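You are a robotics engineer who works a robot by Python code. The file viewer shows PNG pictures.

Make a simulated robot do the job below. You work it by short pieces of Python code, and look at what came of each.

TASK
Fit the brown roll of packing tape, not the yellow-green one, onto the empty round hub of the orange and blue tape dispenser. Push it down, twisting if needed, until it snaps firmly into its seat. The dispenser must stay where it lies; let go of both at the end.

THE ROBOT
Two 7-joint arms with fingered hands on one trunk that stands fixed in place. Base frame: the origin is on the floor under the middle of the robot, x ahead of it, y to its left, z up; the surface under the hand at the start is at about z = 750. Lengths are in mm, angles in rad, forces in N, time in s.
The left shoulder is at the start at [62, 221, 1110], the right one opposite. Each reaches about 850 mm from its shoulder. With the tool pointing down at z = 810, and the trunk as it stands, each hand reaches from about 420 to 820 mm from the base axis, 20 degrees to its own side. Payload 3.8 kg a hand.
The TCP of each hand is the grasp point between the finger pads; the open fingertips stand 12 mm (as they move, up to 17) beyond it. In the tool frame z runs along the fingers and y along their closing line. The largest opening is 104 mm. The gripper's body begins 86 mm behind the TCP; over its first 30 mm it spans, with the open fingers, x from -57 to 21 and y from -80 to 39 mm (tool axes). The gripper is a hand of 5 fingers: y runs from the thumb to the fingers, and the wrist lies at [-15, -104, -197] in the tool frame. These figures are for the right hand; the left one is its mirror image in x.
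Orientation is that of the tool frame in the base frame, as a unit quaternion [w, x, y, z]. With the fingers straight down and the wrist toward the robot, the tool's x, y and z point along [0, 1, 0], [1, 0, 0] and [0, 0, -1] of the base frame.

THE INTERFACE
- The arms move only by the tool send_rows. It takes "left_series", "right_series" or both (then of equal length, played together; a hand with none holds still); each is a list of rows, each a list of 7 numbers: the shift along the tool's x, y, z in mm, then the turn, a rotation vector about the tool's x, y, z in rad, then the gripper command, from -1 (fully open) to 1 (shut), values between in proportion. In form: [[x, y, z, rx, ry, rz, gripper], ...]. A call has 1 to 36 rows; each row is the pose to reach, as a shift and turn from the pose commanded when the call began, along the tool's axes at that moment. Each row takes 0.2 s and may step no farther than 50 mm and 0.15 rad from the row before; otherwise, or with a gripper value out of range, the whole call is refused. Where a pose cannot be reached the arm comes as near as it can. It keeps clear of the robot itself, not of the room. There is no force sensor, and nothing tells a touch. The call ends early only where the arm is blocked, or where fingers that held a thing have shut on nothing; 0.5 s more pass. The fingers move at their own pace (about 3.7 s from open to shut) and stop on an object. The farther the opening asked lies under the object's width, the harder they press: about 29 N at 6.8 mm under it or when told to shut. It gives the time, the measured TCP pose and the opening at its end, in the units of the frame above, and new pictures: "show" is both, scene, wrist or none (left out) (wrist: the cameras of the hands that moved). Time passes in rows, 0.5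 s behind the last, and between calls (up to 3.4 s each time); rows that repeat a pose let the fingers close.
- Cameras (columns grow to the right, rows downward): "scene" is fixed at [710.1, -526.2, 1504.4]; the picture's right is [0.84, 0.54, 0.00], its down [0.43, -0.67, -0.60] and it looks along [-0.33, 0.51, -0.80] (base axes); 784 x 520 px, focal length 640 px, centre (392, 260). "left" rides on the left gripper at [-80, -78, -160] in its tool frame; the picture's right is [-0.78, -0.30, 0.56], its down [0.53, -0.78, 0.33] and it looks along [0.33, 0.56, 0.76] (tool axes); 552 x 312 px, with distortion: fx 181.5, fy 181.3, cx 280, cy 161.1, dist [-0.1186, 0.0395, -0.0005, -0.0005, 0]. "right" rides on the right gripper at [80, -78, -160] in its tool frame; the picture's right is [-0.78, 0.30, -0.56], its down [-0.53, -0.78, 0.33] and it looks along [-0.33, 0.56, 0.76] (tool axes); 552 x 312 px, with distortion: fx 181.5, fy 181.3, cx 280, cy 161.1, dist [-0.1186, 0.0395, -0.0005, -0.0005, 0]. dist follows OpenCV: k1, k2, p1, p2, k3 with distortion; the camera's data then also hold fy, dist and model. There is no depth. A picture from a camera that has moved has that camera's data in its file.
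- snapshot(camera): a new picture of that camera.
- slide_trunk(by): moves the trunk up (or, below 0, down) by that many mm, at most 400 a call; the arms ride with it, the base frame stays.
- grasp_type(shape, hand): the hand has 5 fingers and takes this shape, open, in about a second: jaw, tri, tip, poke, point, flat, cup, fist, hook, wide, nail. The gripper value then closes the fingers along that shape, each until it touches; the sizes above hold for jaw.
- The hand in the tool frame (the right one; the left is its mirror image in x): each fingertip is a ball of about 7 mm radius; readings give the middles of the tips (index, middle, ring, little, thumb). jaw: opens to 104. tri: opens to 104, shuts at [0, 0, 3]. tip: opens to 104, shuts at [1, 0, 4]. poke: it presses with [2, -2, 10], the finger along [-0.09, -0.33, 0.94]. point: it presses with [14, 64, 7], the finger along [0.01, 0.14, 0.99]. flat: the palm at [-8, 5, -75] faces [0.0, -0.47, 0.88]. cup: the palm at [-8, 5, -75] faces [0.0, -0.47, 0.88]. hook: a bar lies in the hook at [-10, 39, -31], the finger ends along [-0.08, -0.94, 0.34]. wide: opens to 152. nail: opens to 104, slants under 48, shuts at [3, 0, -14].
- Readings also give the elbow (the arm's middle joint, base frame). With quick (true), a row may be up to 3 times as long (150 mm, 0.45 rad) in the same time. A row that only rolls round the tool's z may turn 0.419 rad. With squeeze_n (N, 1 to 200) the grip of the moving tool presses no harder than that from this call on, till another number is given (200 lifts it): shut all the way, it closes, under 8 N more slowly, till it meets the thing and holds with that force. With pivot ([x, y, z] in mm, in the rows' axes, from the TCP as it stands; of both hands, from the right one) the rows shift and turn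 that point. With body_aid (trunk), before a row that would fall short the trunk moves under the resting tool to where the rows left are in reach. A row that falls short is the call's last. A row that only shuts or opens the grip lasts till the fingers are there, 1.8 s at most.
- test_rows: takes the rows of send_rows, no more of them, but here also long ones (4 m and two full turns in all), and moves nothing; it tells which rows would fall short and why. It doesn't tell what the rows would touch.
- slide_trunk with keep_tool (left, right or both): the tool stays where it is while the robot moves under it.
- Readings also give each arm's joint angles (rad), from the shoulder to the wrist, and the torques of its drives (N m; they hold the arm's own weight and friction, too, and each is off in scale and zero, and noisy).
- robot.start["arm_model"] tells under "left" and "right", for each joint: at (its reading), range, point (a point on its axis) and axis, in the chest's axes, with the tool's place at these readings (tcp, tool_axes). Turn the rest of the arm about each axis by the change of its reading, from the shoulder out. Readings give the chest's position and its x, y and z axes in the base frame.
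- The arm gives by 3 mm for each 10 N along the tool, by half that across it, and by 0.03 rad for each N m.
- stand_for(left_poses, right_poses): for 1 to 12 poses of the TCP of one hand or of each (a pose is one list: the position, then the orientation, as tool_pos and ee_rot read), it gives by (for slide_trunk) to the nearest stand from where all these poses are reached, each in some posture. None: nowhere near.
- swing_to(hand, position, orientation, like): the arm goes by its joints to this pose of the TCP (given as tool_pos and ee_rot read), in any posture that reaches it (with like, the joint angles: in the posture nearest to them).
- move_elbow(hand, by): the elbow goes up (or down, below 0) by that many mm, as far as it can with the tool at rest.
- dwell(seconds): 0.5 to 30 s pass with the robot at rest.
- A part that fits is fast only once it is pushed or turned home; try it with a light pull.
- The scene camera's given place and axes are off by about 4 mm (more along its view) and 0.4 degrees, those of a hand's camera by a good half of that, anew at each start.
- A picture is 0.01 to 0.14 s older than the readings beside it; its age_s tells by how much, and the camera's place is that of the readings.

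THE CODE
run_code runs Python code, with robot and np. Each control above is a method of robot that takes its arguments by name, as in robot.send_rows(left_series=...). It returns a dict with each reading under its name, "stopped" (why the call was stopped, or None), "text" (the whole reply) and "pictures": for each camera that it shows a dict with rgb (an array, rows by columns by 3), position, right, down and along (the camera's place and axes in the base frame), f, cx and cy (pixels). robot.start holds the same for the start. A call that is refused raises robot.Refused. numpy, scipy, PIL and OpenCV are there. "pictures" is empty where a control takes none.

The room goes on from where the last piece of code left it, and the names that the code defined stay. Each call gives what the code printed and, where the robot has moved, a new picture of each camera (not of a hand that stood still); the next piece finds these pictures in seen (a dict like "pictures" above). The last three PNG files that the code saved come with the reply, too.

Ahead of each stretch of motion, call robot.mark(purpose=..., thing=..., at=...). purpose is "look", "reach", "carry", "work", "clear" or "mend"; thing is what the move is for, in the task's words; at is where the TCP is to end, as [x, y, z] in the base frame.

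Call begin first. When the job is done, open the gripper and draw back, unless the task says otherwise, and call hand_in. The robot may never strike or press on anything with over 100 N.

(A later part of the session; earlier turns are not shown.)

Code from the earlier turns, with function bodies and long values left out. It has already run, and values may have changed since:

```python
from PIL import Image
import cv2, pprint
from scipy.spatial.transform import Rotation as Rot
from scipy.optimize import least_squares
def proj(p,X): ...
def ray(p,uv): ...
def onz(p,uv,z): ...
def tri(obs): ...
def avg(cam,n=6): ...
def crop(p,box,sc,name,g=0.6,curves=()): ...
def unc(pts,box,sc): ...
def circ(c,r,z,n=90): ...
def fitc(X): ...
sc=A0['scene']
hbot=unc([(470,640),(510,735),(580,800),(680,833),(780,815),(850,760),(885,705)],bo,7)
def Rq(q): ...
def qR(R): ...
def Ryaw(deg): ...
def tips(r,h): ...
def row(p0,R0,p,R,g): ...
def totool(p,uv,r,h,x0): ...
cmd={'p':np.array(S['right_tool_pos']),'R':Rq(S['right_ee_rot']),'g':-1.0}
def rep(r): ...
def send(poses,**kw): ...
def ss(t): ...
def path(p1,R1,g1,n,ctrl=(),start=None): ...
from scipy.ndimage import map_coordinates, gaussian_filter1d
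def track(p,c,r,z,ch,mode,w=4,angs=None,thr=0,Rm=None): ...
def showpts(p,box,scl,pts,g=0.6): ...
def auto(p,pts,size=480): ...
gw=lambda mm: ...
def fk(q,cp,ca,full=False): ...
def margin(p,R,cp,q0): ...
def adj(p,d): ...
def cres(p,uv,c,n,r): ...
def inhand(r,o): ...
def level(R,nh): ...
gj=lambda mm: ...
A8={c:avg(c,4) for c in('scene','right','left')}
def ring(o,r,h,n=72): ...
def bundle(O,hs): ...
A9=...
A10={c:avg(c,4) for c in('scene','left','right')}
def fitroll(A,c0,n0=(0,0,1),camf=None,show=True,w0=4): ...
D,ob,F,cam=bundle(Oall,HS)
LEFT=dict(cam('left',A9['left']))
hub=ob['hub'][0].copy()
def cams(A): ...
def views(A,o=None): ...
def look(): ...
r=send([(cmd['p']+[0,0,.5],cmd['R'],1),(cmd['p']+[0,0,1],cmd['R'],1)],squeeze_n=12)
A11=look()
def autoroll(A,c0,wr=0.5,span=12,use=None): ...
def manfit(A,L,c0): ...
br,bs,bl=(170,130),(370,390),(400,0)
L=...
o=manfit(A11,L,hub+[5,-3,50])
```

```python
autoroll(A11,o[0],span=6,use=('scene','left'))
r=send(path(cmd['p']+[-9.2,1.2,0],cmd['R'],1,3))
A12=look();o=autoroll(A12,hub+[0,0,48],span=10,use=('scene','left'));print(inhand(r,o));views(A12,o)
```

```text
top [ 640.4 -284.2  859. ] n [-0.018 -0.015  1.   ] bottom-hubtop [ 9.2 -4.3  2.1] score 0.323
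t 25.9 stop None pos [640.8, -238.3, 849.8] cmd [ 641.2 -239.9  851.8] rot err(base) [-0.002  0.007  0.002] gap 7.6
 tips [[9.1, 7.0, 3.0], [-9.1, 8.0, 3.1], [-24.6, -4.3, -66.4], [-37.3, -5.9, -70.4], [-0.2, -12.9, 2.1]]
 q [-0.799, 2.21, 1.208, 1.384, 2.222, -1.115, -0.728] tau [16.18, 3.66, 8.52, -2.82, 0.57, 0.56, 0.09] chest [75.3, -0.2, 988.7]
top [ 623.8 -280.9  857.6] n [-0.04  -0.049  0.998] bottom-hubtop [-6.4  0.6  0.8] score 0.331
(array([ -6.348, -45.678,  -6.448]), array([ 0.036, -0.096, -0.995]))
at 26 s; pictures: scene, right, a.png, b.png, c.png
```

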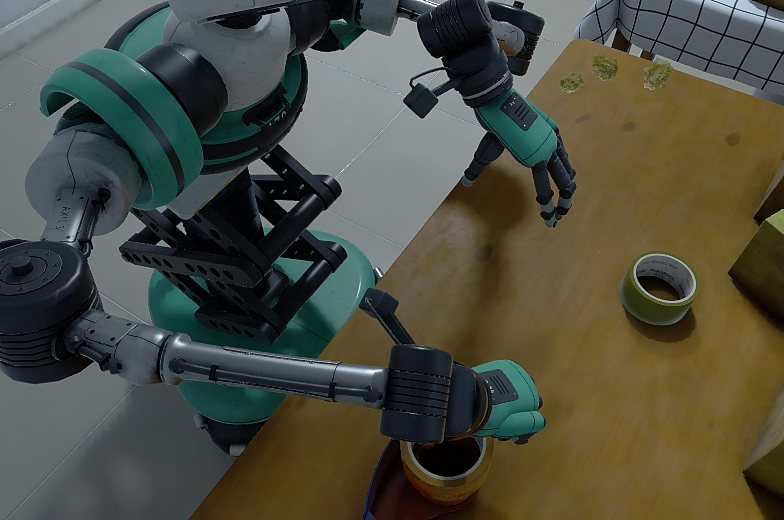

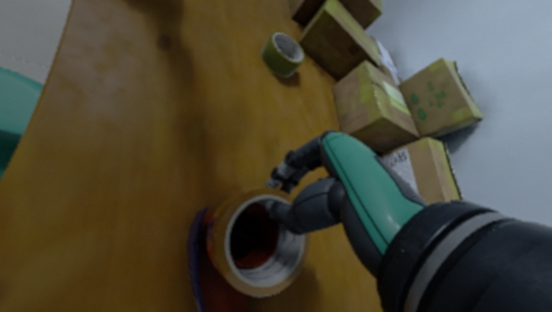

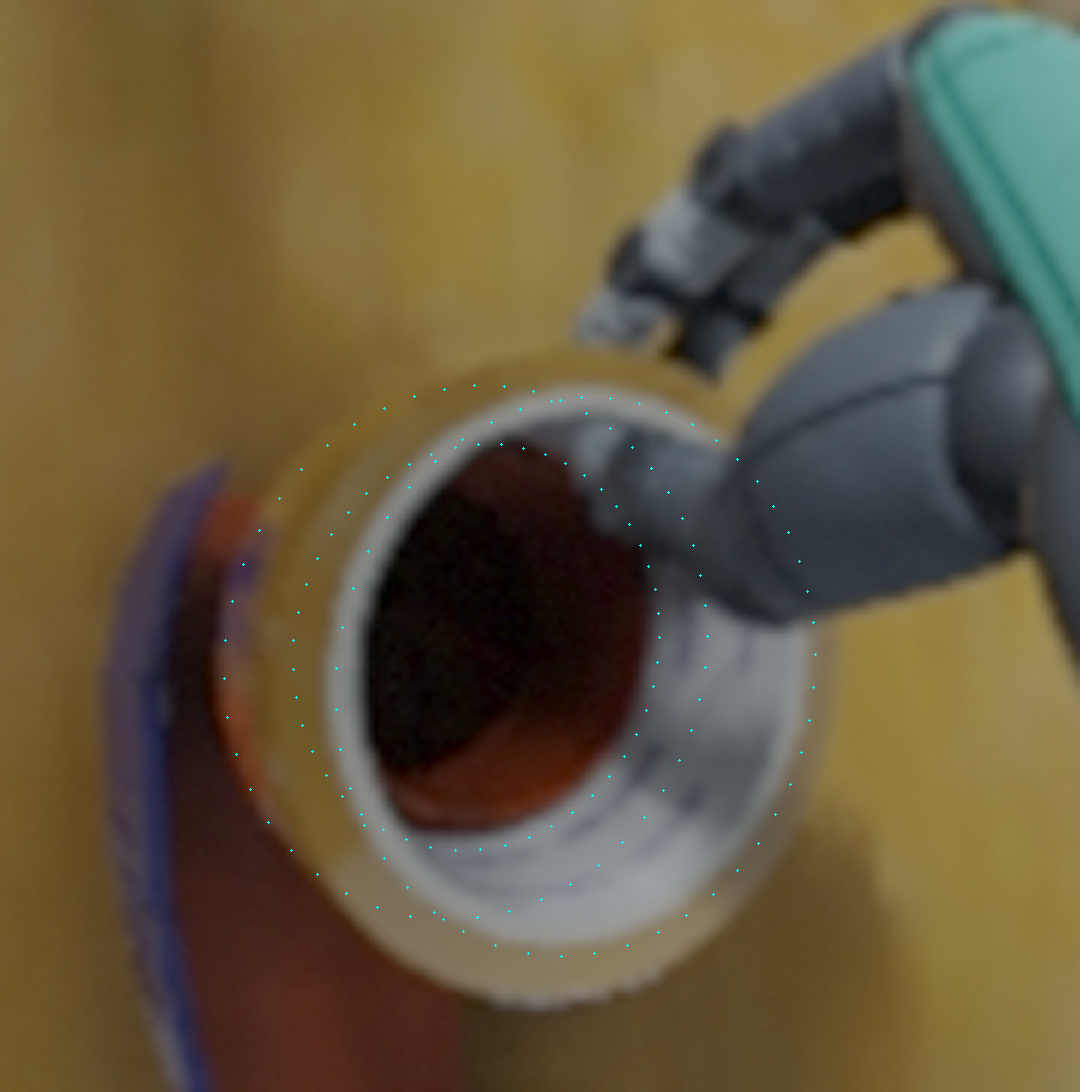

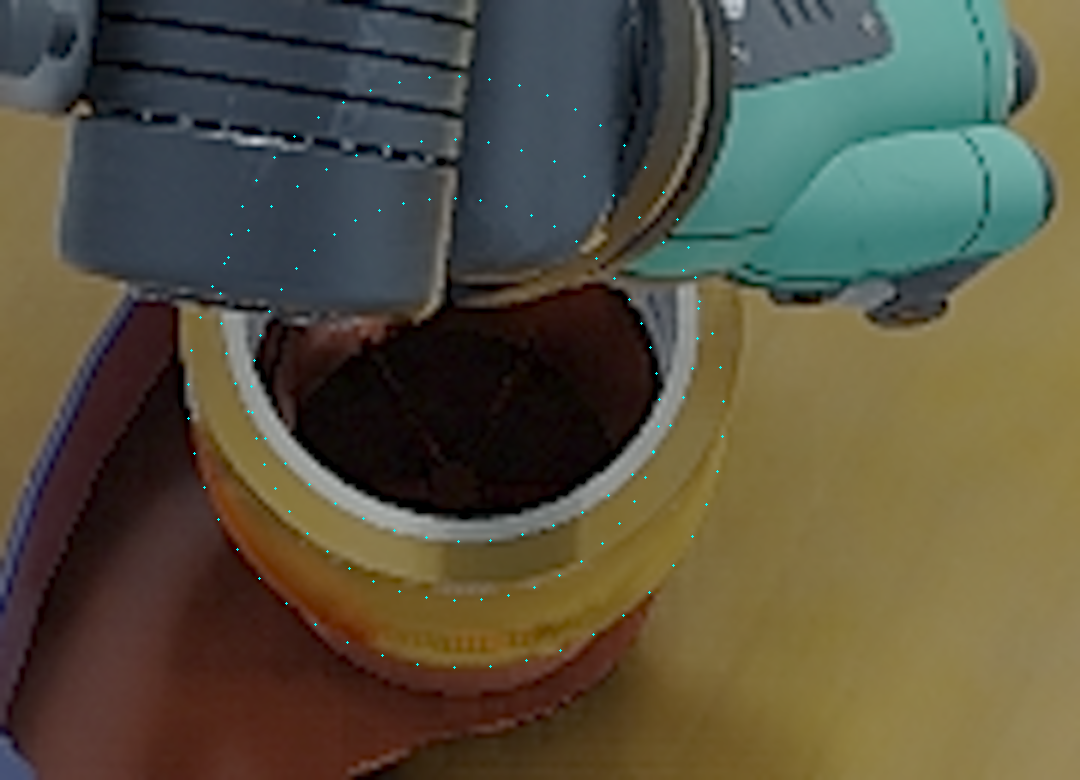

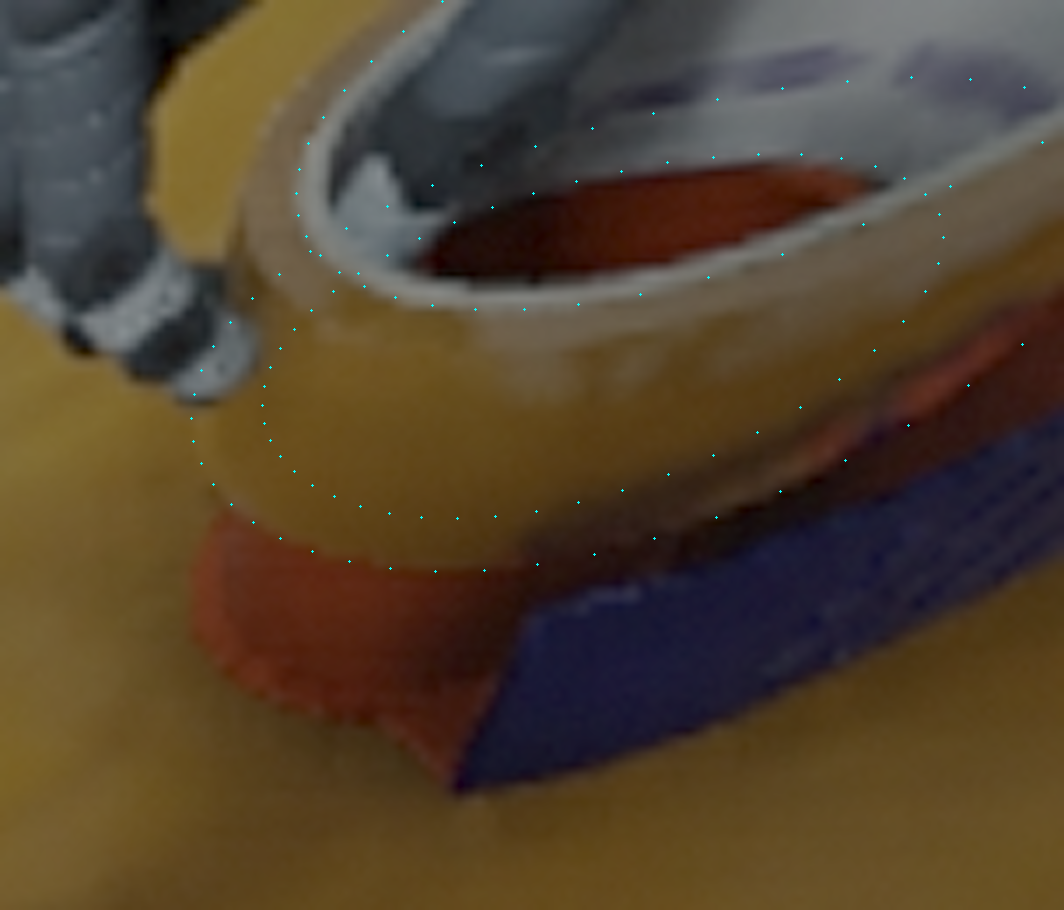

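```python
def pair(pa,pb,box,scl,name,g=0.55,vert=False):
    ims=[]
    for p in(pa,pb):
        a=cv2.resize(p['fl'].astype(np.float32)[box[1]:box[3],box[0]:box[2]],None,fx=scl,fy=scl,interpolation=cv2.INTER_CUBIC)
        ims.append((255*(np.clip(a,0,255)/255)**g).astype(np.uint8))
    Image.fromarray(np.vstack(ims) if vert else np.hstack(ims)).save(name)
SC=adj(A8['scene'],D['scene']);L8=dict(LEFT);L8['fl']=A8['left']['fl']
# planar patches of the dispenser, matched by colour ratio
def poly_pts(poly):
    m=np.zeros((520,784),np.uint8);cv2.fillPoly(m,[np.round(poly).astype(np.int32)],1);y,x=np.nonzero(m);return np.c_[x,y].astype(float)
def line_pts(pl,w=5):
    m=np.zeros((520,784),np.uint8);cv2.polylines(m,[np.round(pl).astype(np.int32)],False,1,w);y,x=np.nonzero(m);return np.c_[x,y].astype(float)
def feat(p):
    f=cv2.GaussianBlur(p['fl'].astype(np.float32),(0,0),.9);return f/(f.sum(2,keepdims=True)+20)
PAT=[('scene',line_pts(unc([(255,425),(180,580),(125,730),(105,850)],(350,390),7),3),809.),
     ('scene',line_pts(unc([(128,850),(150,880)],(350,390),7),3),809.),
     ('scene',line_pts(unc([(640,895),(700,880),(770,858)],(350,390),7),3),753.),
     ('left',line_pts(unc([(545,560),(575,590),(670,608),(740,665),(850,655),(1000,605),(1150,530)],(340,0),6),4),751.)]
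def dispshift(A,pat=None):
    C=cams(A);ref={'scene':SC,'left':L8};FR={k:feat(ref[k]) for k in ref};FN={k:feat(C[k]) for k in ref}
    smp=lambda f,uv:np.stack([map_coordinates(f[...,i],[uv[:,1],uv[:,0]],order=1,mode='nearest') for i in range(3)],1)
    dat=[(k,onz(ref[k],uv,z),smp(FR[k],uv)) for k,uv,z in (pat or PAT)]
    def f(x):
        R=[]
        for k,X,v in dat:
            e=smp(FN[k],proj(C[k],Rot.from_rotvec([0,0,x[2]]).apply(X-hub0)+hub0+[x[0],x[1],0]))-v;R.append((e-e.mean(0)).ravel())
        return np.concatenate(R)
    best=min((least_squares(f,[a,b,0],x_scale=[1,1,.01],diff_step=None,loss='soft_l1',f_scale=.02) for a in(-4,0.1,4) for b in(-3,0.1,3)),key=lambda s:s.cost)
    print('dispenser shift',best.x.round(3),'cost',round(best.cost,3));return best.x
hub0=hub.copy()
for A in(A9,A11,A12):ds=dispshift(A)
pair(A8['scene'],A12['scene'],(355,420,505,520),6,'a.png',vert=True)
pair(A8['left'],A12['left'],(410,40,552,120),7,'b.png',vert=True)
```

```text
dispenser shift [-0.074  0.049 -0.001] cost 0.113
dispenser shift [-0.079  0.035 -0.002] cost 0.196
dispenser shift [-3.454  1.977  0.027] cost 0.262
at 26 s; pictures: a.png, b.png
```

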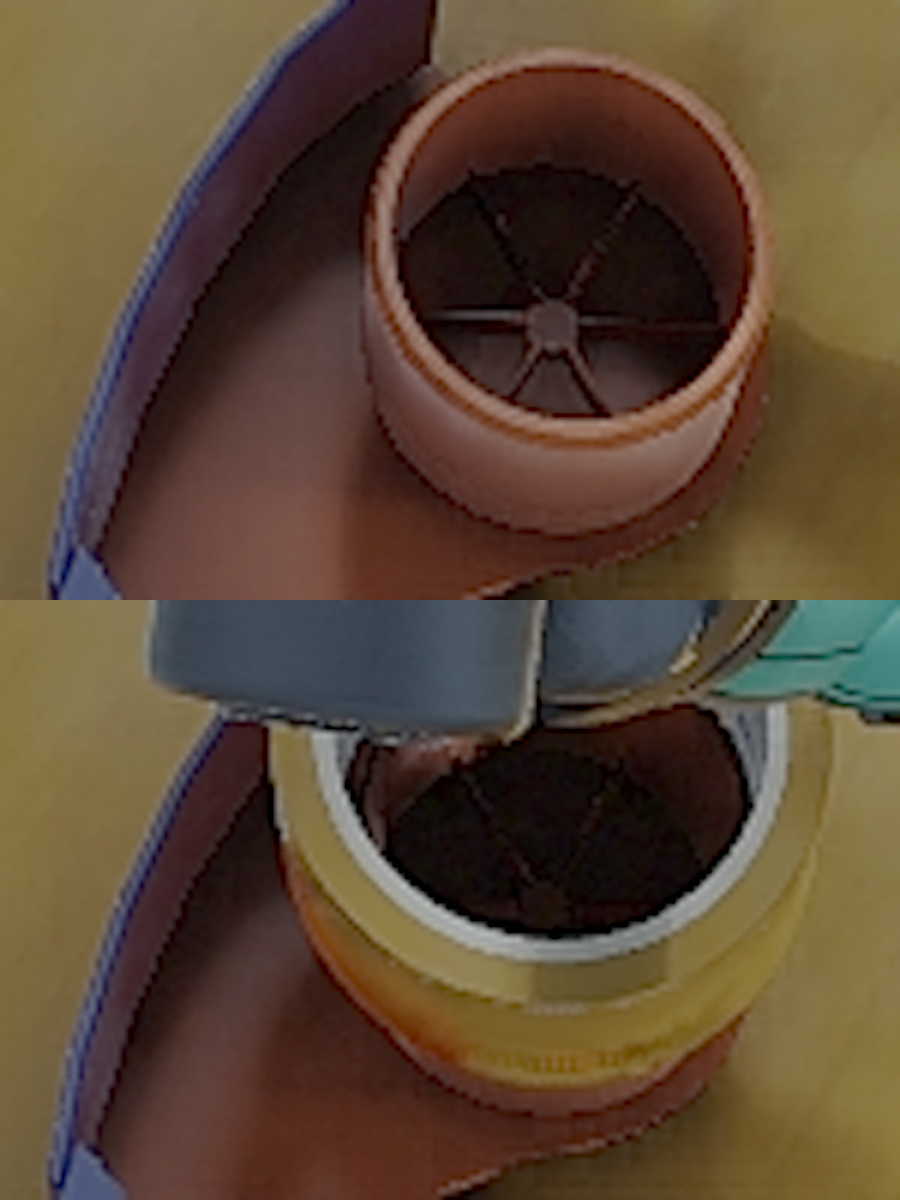

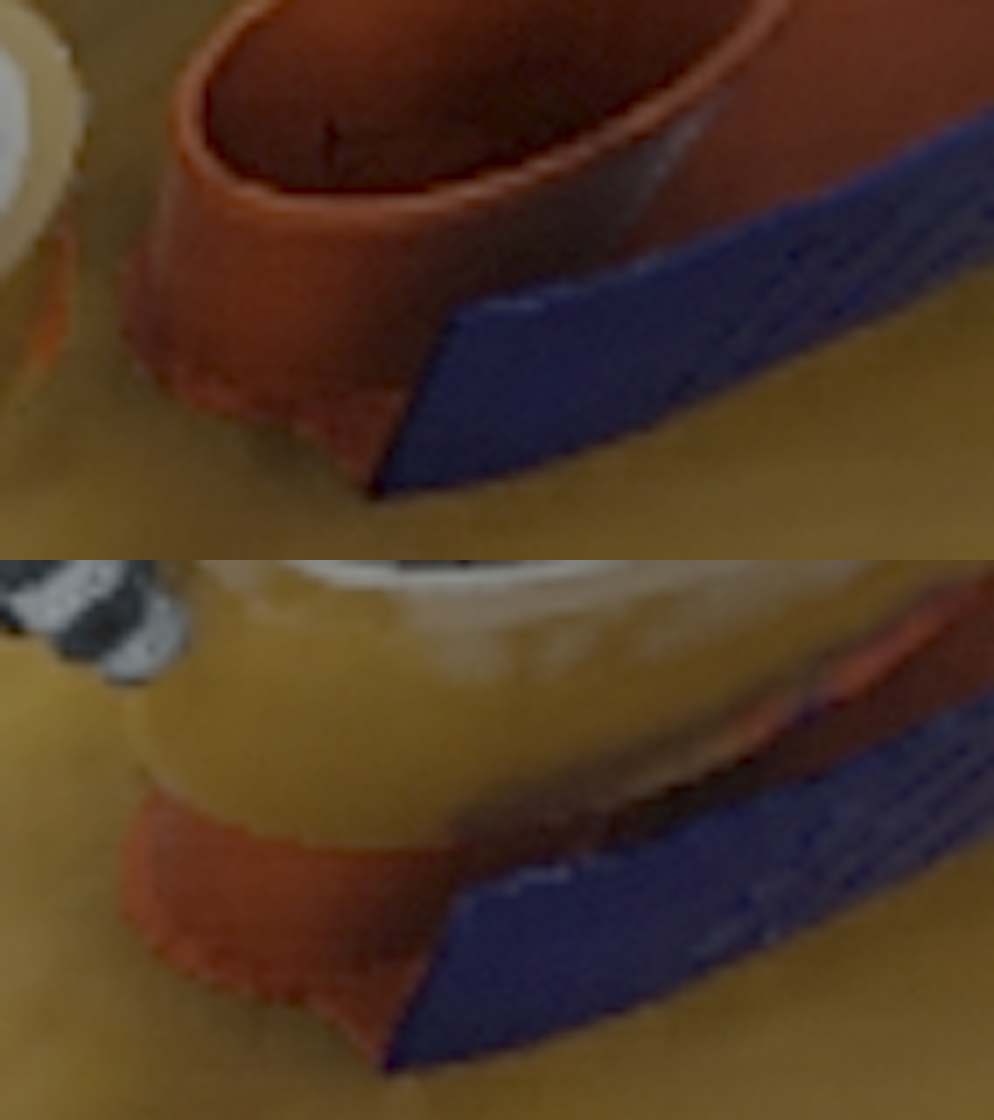

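```python
hub=hub0+[ds[0],ds[1],0]
bc=o[0]-o[1]*47.5;cb=cmd['R'].inv().apply(bc-cmd['p']);v=np.cross(o[1],[0,0,1]);Rc=cmd['R']
def at_(b,f):
    R=Rot.from_rotvec(v*f)*Rc;return (np.array(b)-R.apply(cb),R,1)
ps=[at_((bc+hub)/2,0),at_(hub+[.3,0,-.5],0),at_(hub+[.5,0,-2],.3),at_(hub+[.5,0,-4],.6),at_(hub+[.5,-.2,-6.5],.8),at_(hub+[1,-.5,-9],.9)]
robot.mark(purpose='work',thing='brown roll onto the hub',at=(ps[-1][0]-[0,0,15]).tolist())
r=send(ps)
A13=look();ds=dispshift(A13);hub=hub0+[ds[0],ds[1],0];o=autoroll(A13,hub+[0,0,42],span=10,use=('scene','left'));print(inhand(r,o));views(A13,o)
```

```text
t 27.6 stop None pos [646.2, -236.9, 838.2] cmd [ 646.6 -237.2  839.7] rot err(base) [ 0.002 -0.001  0.004] gap 6.6
 tips [[9.8, 8.1, 4.0], [-8.0, 9.1, 2.8], [-24.6, -4.3, -66.4], [-37.3, -5.9, -70.4], [-0.1, -12.8, 3.4]]
 q [-0.812, 2.262, 1.189, 1.342, 2.208, -1.127, -0.717] tau [15.54, 3.76, 8.39, -3.23, 0.57, 0.56, 0.0] chest [75.4, -0.2, 988.7]
dispenser shift [-4.176  2.699  0.036] cost 0.242
top [ 626.5 -275.9  848.7] n [-0.036  0.04   0.999] bottom-hubtop [ 0.3 -1.2 -8.2] score 0.351
(array([ -2.045, -44.344,  -6.892]), array([ 0.081, -0.066, -0.995]))
at 28 s; pictures: scene, right, a.png, b.png, c.png
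```

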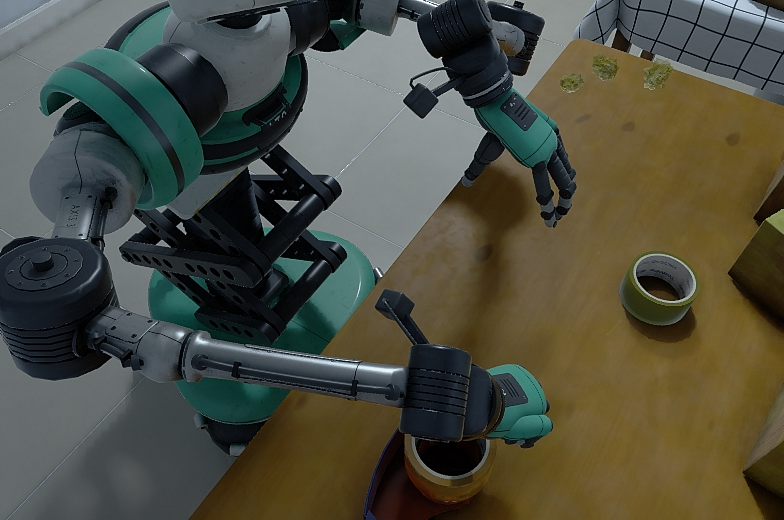

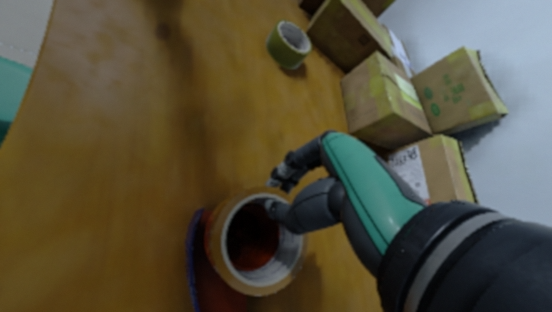

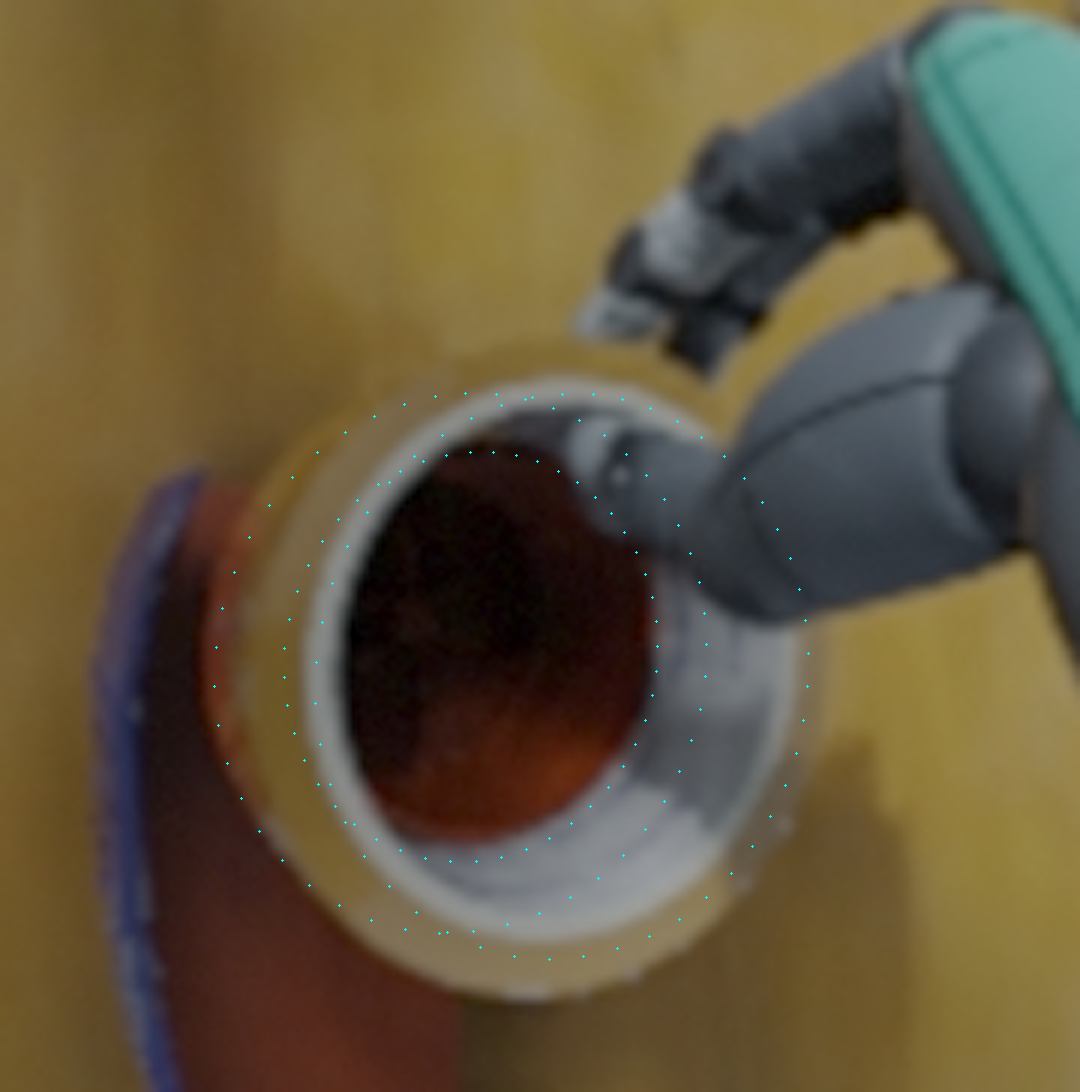

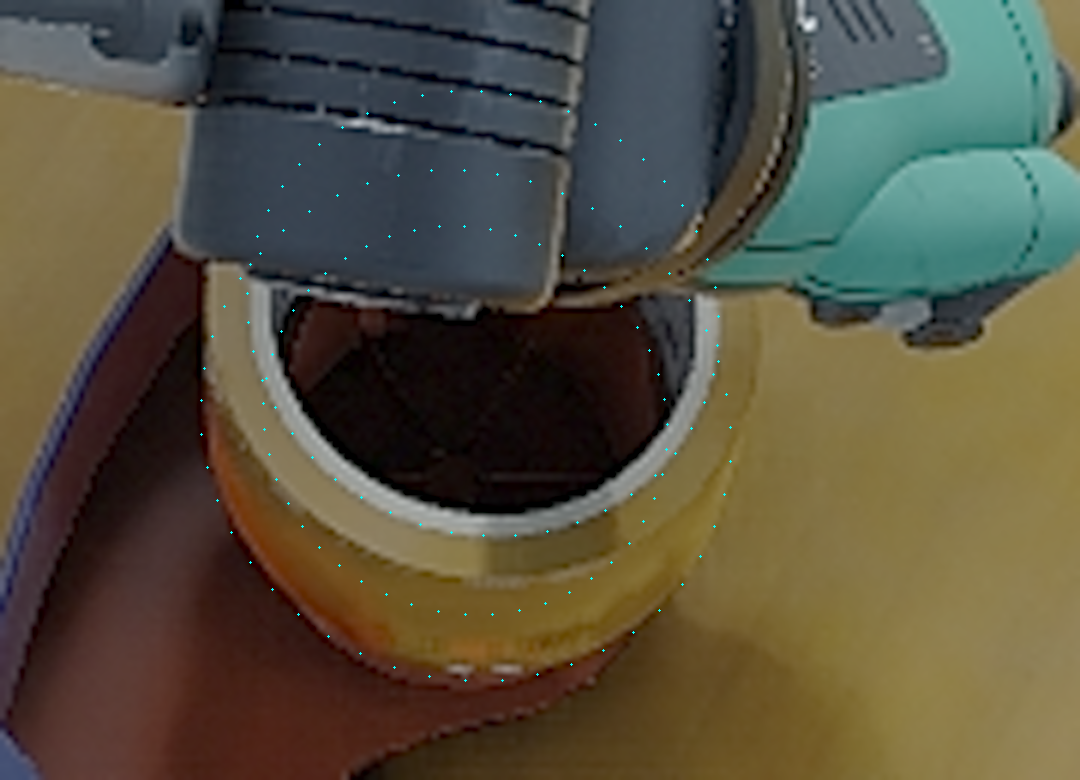

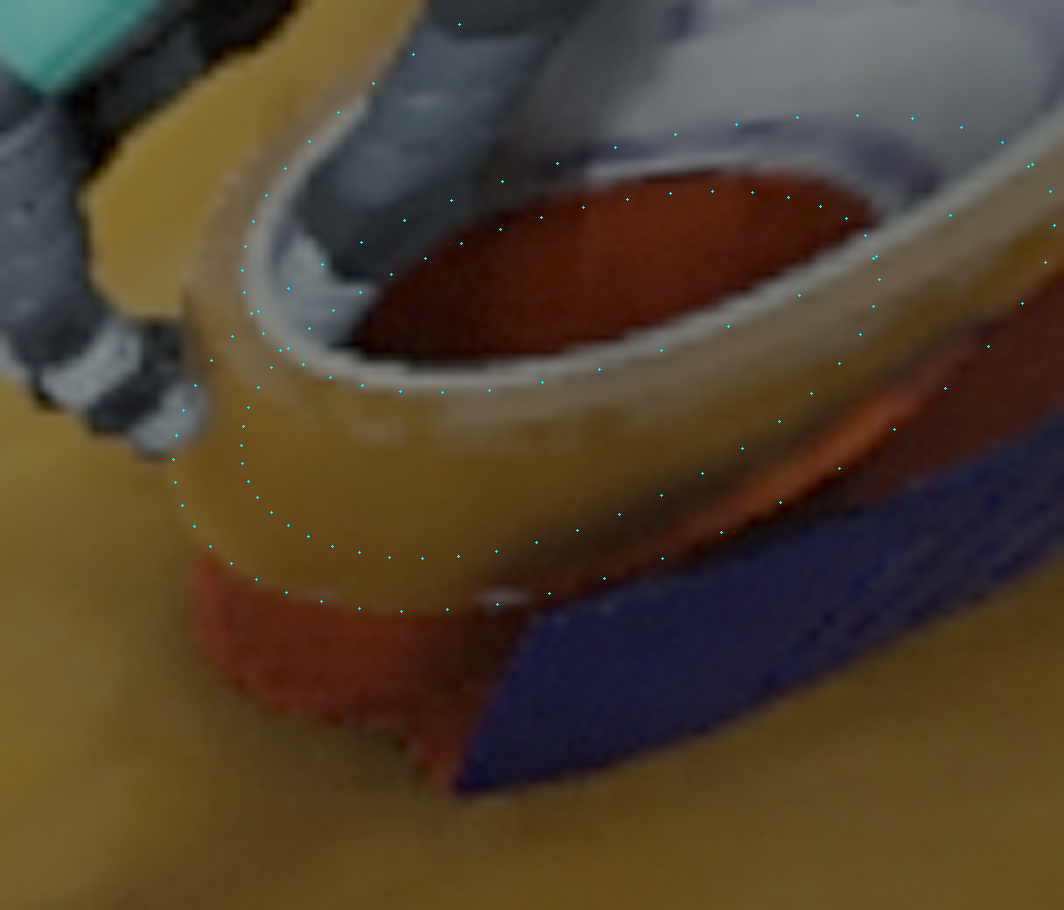

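```python
bc=o[0]-o[1]*47.5;cb=cmd['R'].inv().apply(bc-cmd['p']);v=np.cross(o[1],[0,0,1]);Rc=cmd['R']
ps=[at_(bc+np.array([1.5,-.8,-14.5])*ss(i/5),.6*min(1,i/3)) for i in range(1,6)]
print(ps[-1][0])
r=send(ps)
A14=look();ds=dispshift(A14);hub=hub0+[ds[0],ds[1],0];o=autoroll(A14,hub+[0,0,28],span=10,use=('scene','left'));print(inhand(r,o));views(A14,o)
```

```text
[ 648.915 -238.93   825.704]
t 29.0 stop None pos [648.8, -237.7, 824.5] cmd [ 648.9 -238.9  825.7] rot err(base) [-0.003  0.001  0.004] gap 6.5
 tips [[7.5, 7.4, 4.4], [-9.5, 8.0, 2.8], [-24.6, -4.3, -66.4], [-37.3, -5.9, -70.4], [1.5, -13.2, 3.1]]
 q [-0.85, 2.274, 1.192, 1.302, 2.238, -1.126, -0.75] tau [15.86, 3.68, 8.36, -2.85, 0.59, 0.44, -0.02] chest [75.4, -0.1, 988.7]
dispenser shift [-4.281  2.823  0.037] cost 0.248
top [ 626.4 -276.   833.6] n [-0.033 -0.014  0.999] bottom-hubtop [  0.1   1.1 -23.3] score 0.361
(array([  0.953, -44.915,  -5.55 ]), array([ 0.081, -0.106, -0.991]))
at 29 s; pictures: scene, right, a.png, b.png, c.png
```

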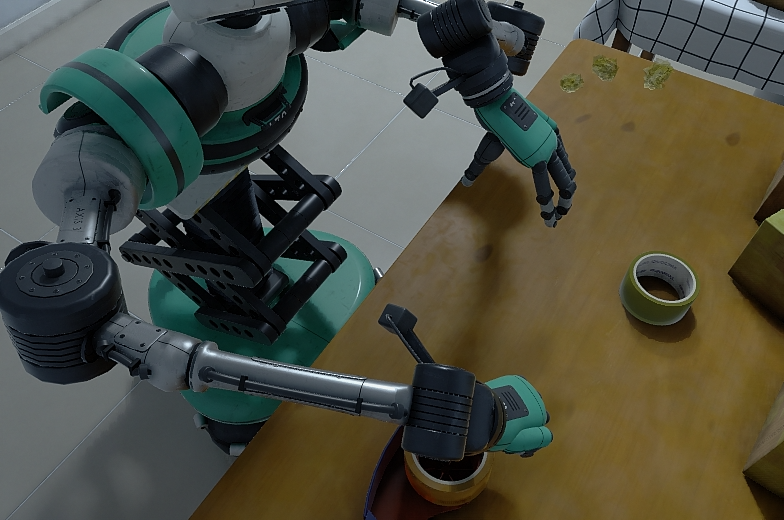

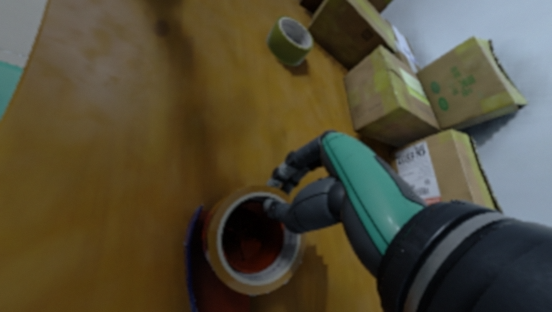

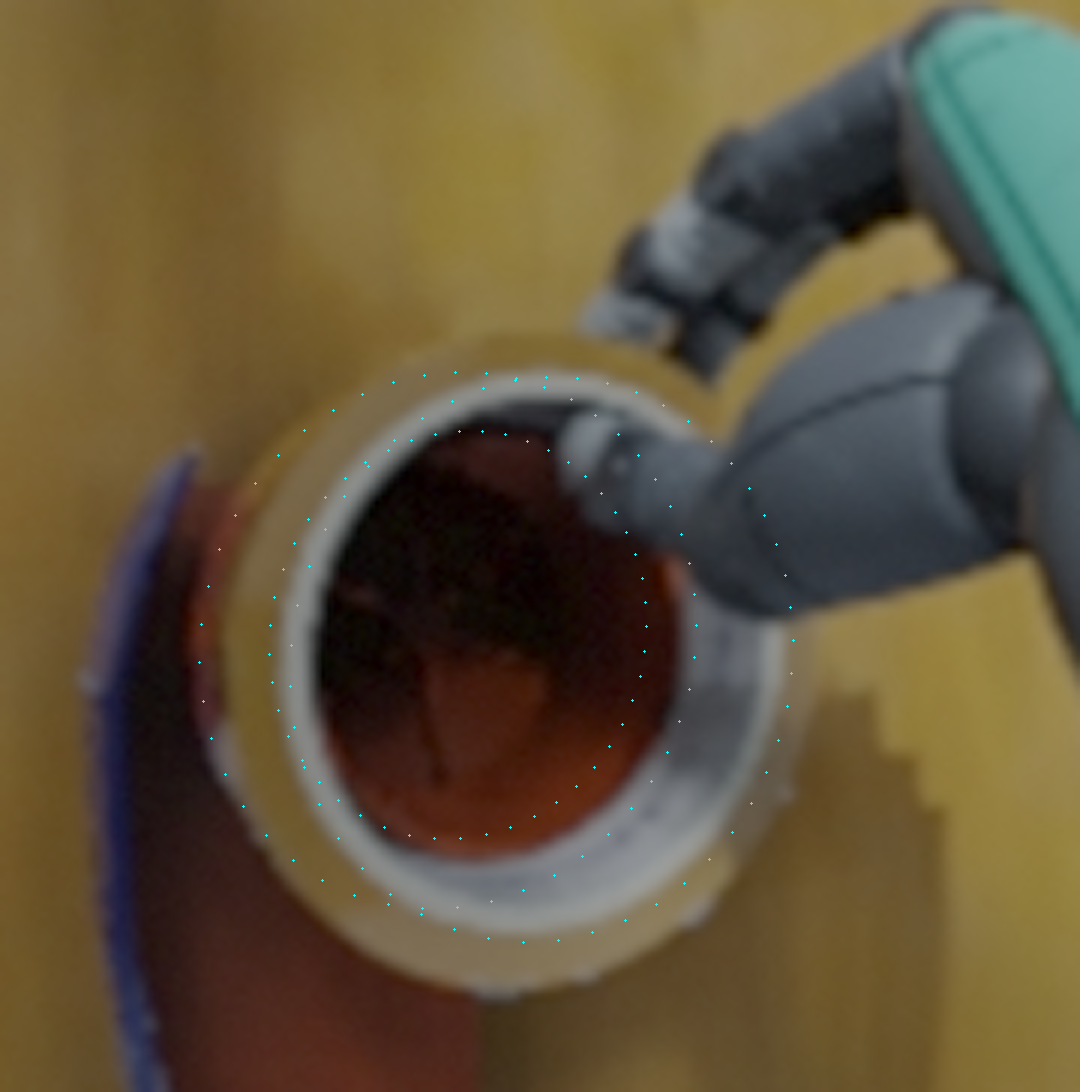

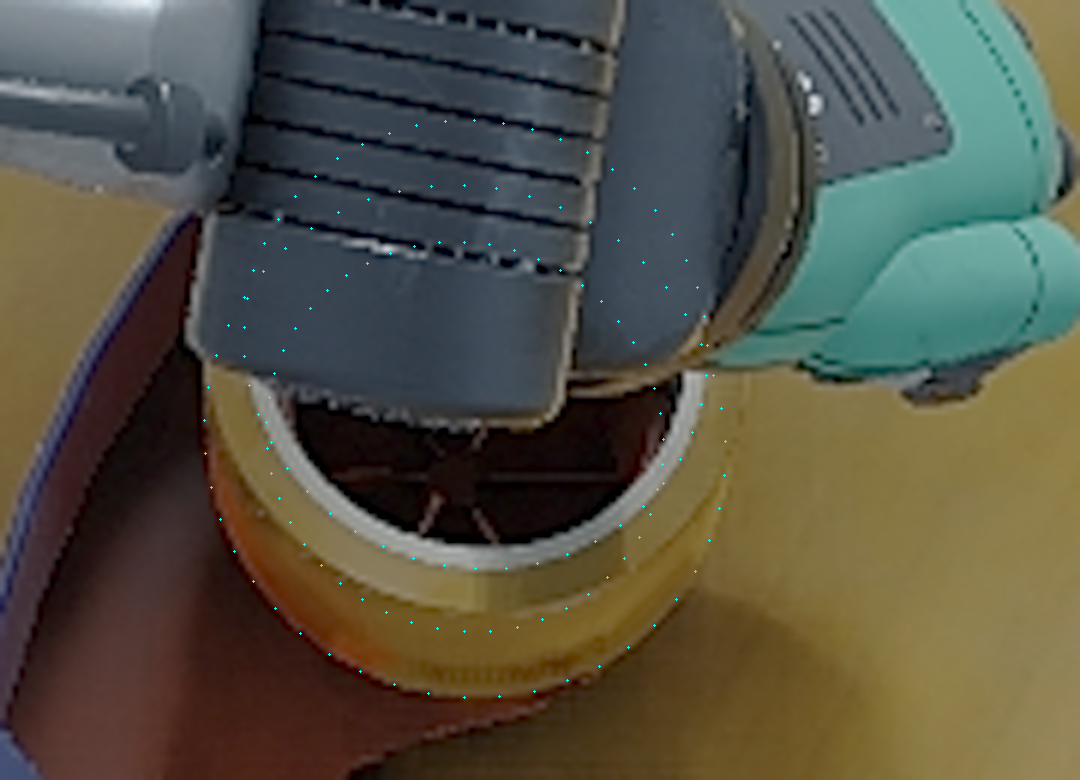

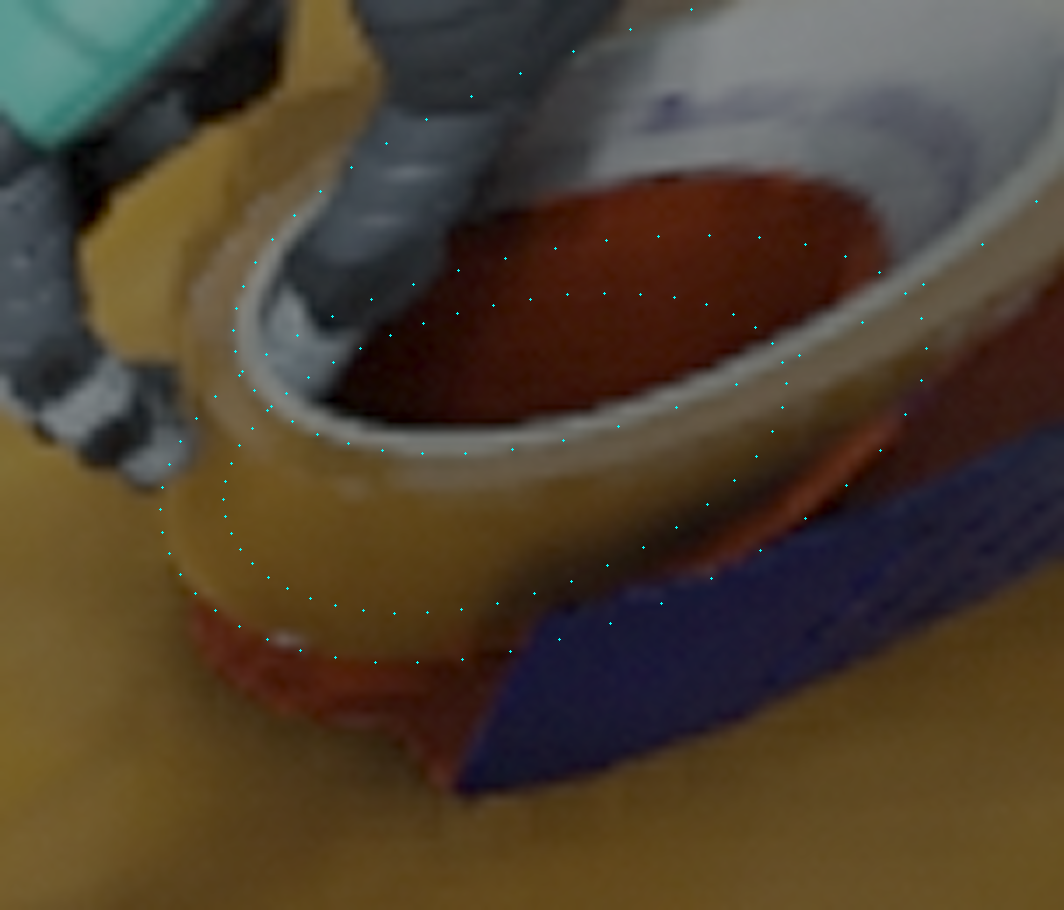

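```python
r=send([(cmd['p'],cmd['R'],gj(30))])
A15=look();ds=dispshift(A15);hub=hub0+[ds[0],ds[1],0]
o=autoroll(A15,hub+[0,0,10],span=16,use=('scene','left'));views(A15,o)
```

```text
t 30.5 stop None pos [649.7, -239.3, 824.4] cmd [ 648.9 -238.9  825.7] rot err(base) [-0.005  0.002  0.004] gap 29.0
 tips [[8.5, 21.6, 4.6], [-8.8, 22.1, 2.7], [-24.9, -6.7, -56.5], [-37.6, -8.5, -63.2], [0.3, -22.5, 2.3]]
 q [-0.85, 2.276, 1.192, 1.302, 2.238, -1.129, -0.75] tau [15.88, 3.18, 7.94, -2.43, 0.43, 0.52, 0.08] chest [75.3, -0.1, 988.7]
dispenser shift [-3.115  4.914  0.035] cost 0.454
top [ 630.1 -275.9  803.3] n [-0.047  0.094  0.994] bottom-hubtop [  3.4  -6.  -53.3] score 0.38
at 31 s; pictures: scene, right, a.png, b.png, c.png
```

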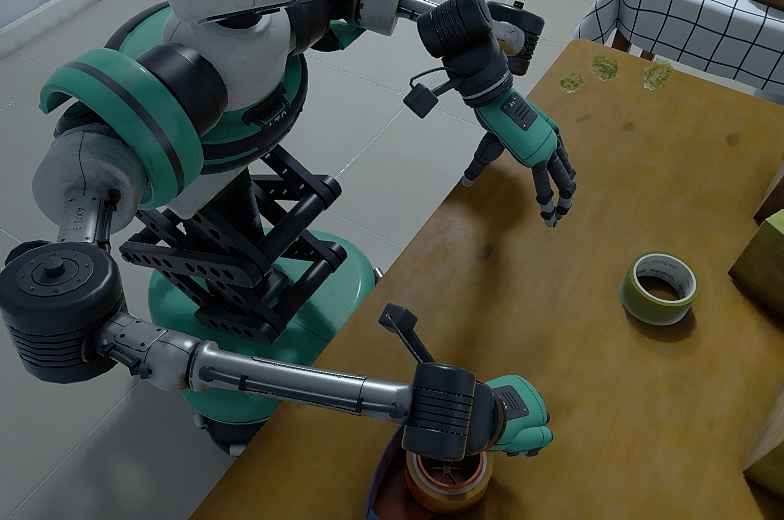

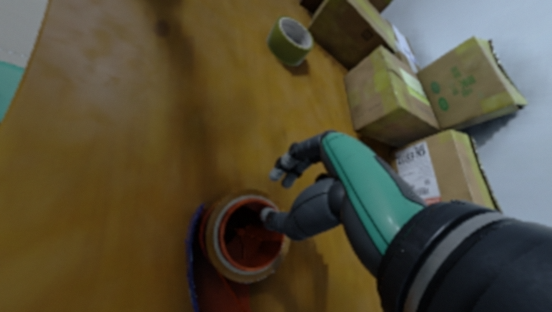

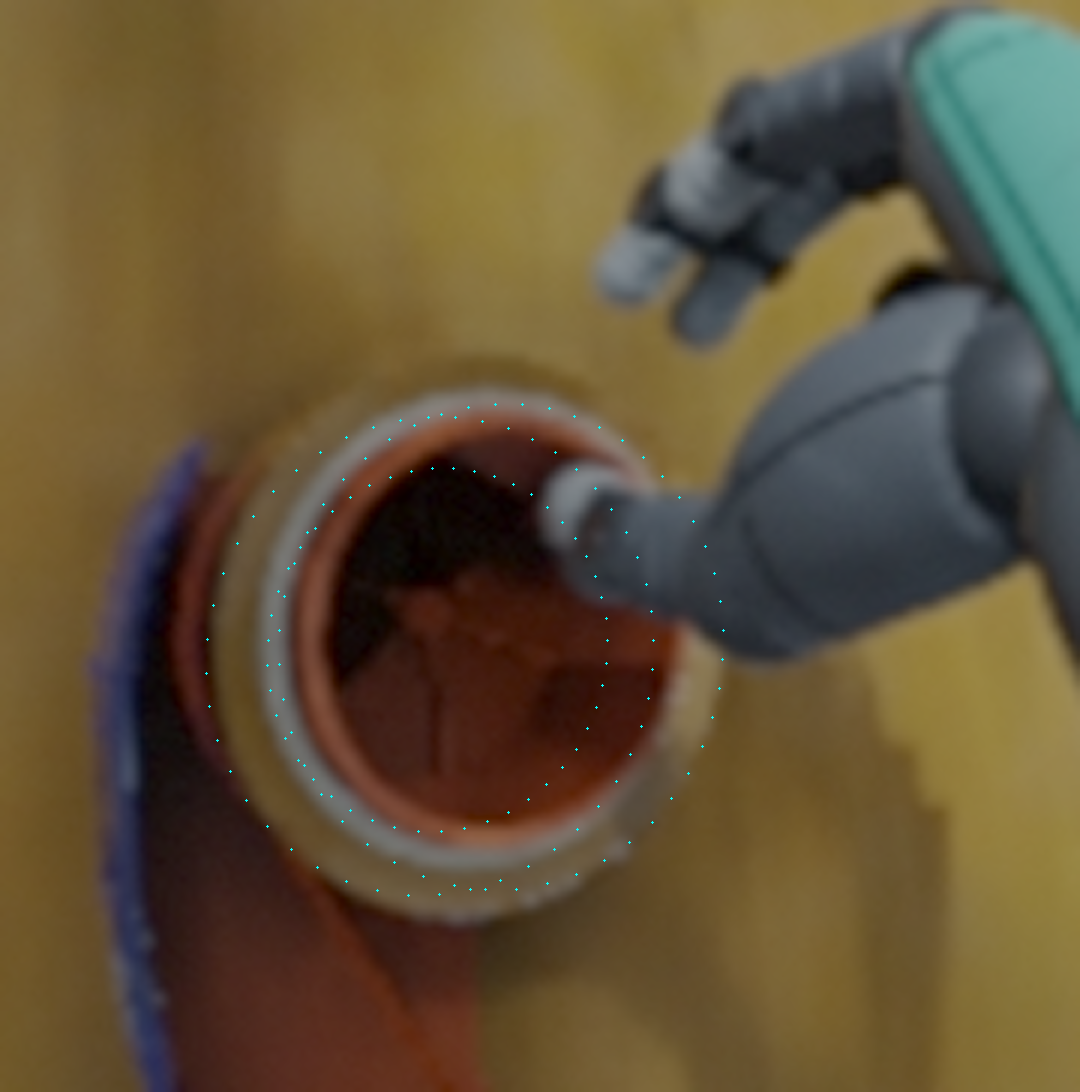

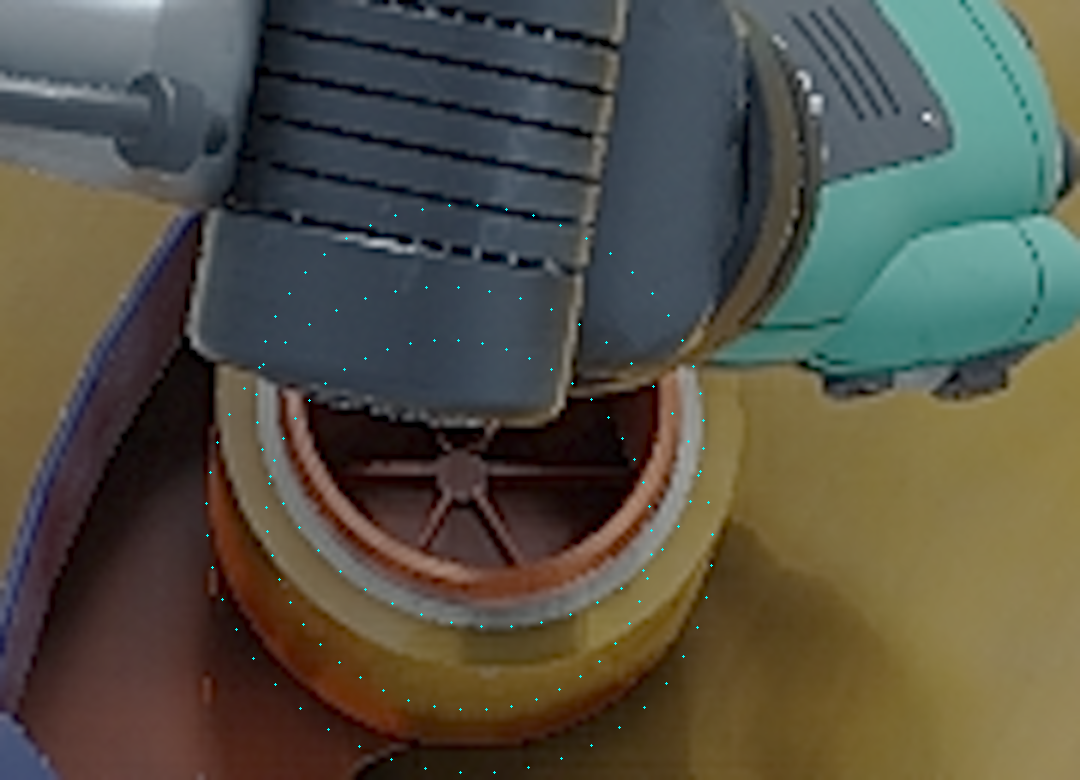

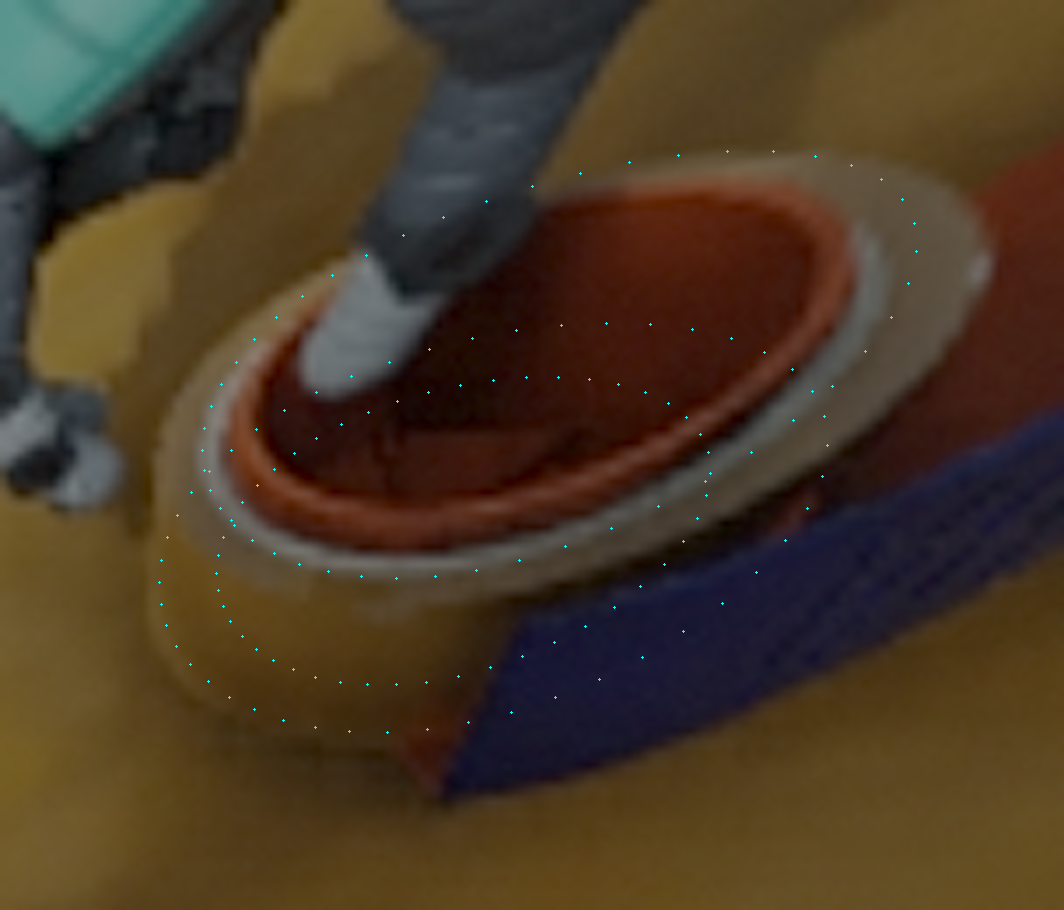

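```python
def levfit(A,L,c0,r0=None):
    C=cams(A);n=np.array([0,0,1.])
    def f(x,sep=False):
        R=[cres(C[k],uv,x[:3]-n*F[ft][1],n,F[ft][0]) for k,ft,uv in L]
        return R if sep else np.concatenate(R)
    x=least_squares(f,c0).x;print(x.round(2),[round(float(np.sqrt(np.mean(e**2))),2) for e in f(x,True)]);return x
Lr=[('scene','core',unc([(257,400),(280,490),(335,570),(410,617),(485,629),(560,617),(630,575),(680,510),(703,430),(700,375)],bs,6)),
    ('left','core',unc([(255,345),(205,410),(197,460),(220,520),(290,562),(390,579),(490,569),(600,535),(700,483),(790,412),(860,340),(885,280),(868,235)],bl,7))]
Lh=[('scene','rim',unc([(292,405),(315,475),(365,537),(430,572),(490,581),(560,567),(620,522),(658,460),(670,400)],bs,6)),
    ('left','rim',unc([(300,325),(255,380),(243,430),(270,480),(340,510),(430,518),(530,502),(630,465),(730,405),(800,335),(832,270),(815,218),(750,192),(660,190)],bl,7))]
xr=levfit(A15,Lr,hub);xh=levfit(A15,Lh,hub)
print('roll top below hub top',xh[2]-xr[2])
for z in(750,752,754,756,758):print(z,fitc(onz(adj(sc,D['scene']),hbot,z)),hub0)
print(tri([(adj(sc,D['scene']),unc([(538,284)],(350,390),7)[0]),(L8,unc([(738,666)],(340,0),6)[0])]))
print(tri([(adj(sc,D['scene']),unc([(550,147)],(350,390),7)[0]),(L8,unc([(812,507)],(340,0),6)[0])]))
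crop(L8,(415,50,500,120),12,'a.png',g=.5,curves=[circ(hub0,36.8,z,120) for z in(750,754,758)])
def seat(A,c0):
    # level fits of core edge and hub rim from tracked edges
    C=cams(A);out=[]
    for ft,c in(('core',c0[0]),('rim',c0[1])):
        x=np.array(c,float)
        for w in(4,2.5,2):
            L=[]
            for k,an in(('scene',np.arange(215,385,4)),('left',np.arange(70,215,4))):
                p=C[k]
                if ft=='core':
                    q=dict(p);f=p['fl'];q['fl']=(f[...,2]/(f[...,0]+25))[...,None];uv=track(q,x,F[ft][0],x[2],(1,),'fall',w=w,angs=an,thr=.005)
                else: uv=track(p,x,F[ft][0],x[2],(1,-.3,0),'ridge',w=w,angs=an)
                if len(uv):L.append((k,uv))
            s=least_squares(lambda x:np.concatenate([cres(C[k],uv,x,np.array([0,0,1.]),F[ft][0]) for k,uv in L]),x,loss='cauchy',f_scale=.3);x=s.x
        out.append(x)
    print('roll top',out[0].round(2),'hub top',out[1].round(2),'below',(out[1][2]-out[0][2]).round(2));return out
st15=seat(A15,(xr,xh))
```

```text
[ 629.61 -274.21  801.79] [0.45, 0.5]
[ 629.41 -274.98  808.58] [0.34, 0.3]
roll top below hub top 6.794854660502551
750 (array([ 633.2, -278.4,   36.3]), np.float64(0.12)) [ 632.082 -279.234  809.391]
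752 (array([ 633.4, -279. ,   36.2]), np.float64(0.12)) [ 632.082 -279.234  809.391]
754 (array([ 633.6, -279.7,   36.1]), np.float64(0.12)) [ 632.082 -279.234  809.391]
756 (array([ 633.8, -280.3,   36. ]), np.float64(0.12)) [ 632.082 -279.234  809.391]
758 (array([ 634. , -281. ,   35.9]), np.float64(0.12)) [ 632.082 -279.234  809.391]
(array([ 582.698, -243.733,  752.125]), [array([-0.7, -0. ]), array([-0.7, -0.1])])
(array([ 582.762, -244.113,  810.588]), [array([ 0., -0.]), array([0., 0.])])
roll top [ 629.17 -274.41  802.23] hub top [ 629.27 -274.62  809.78] below 7.56
at 31 s; pictures: a.png
```

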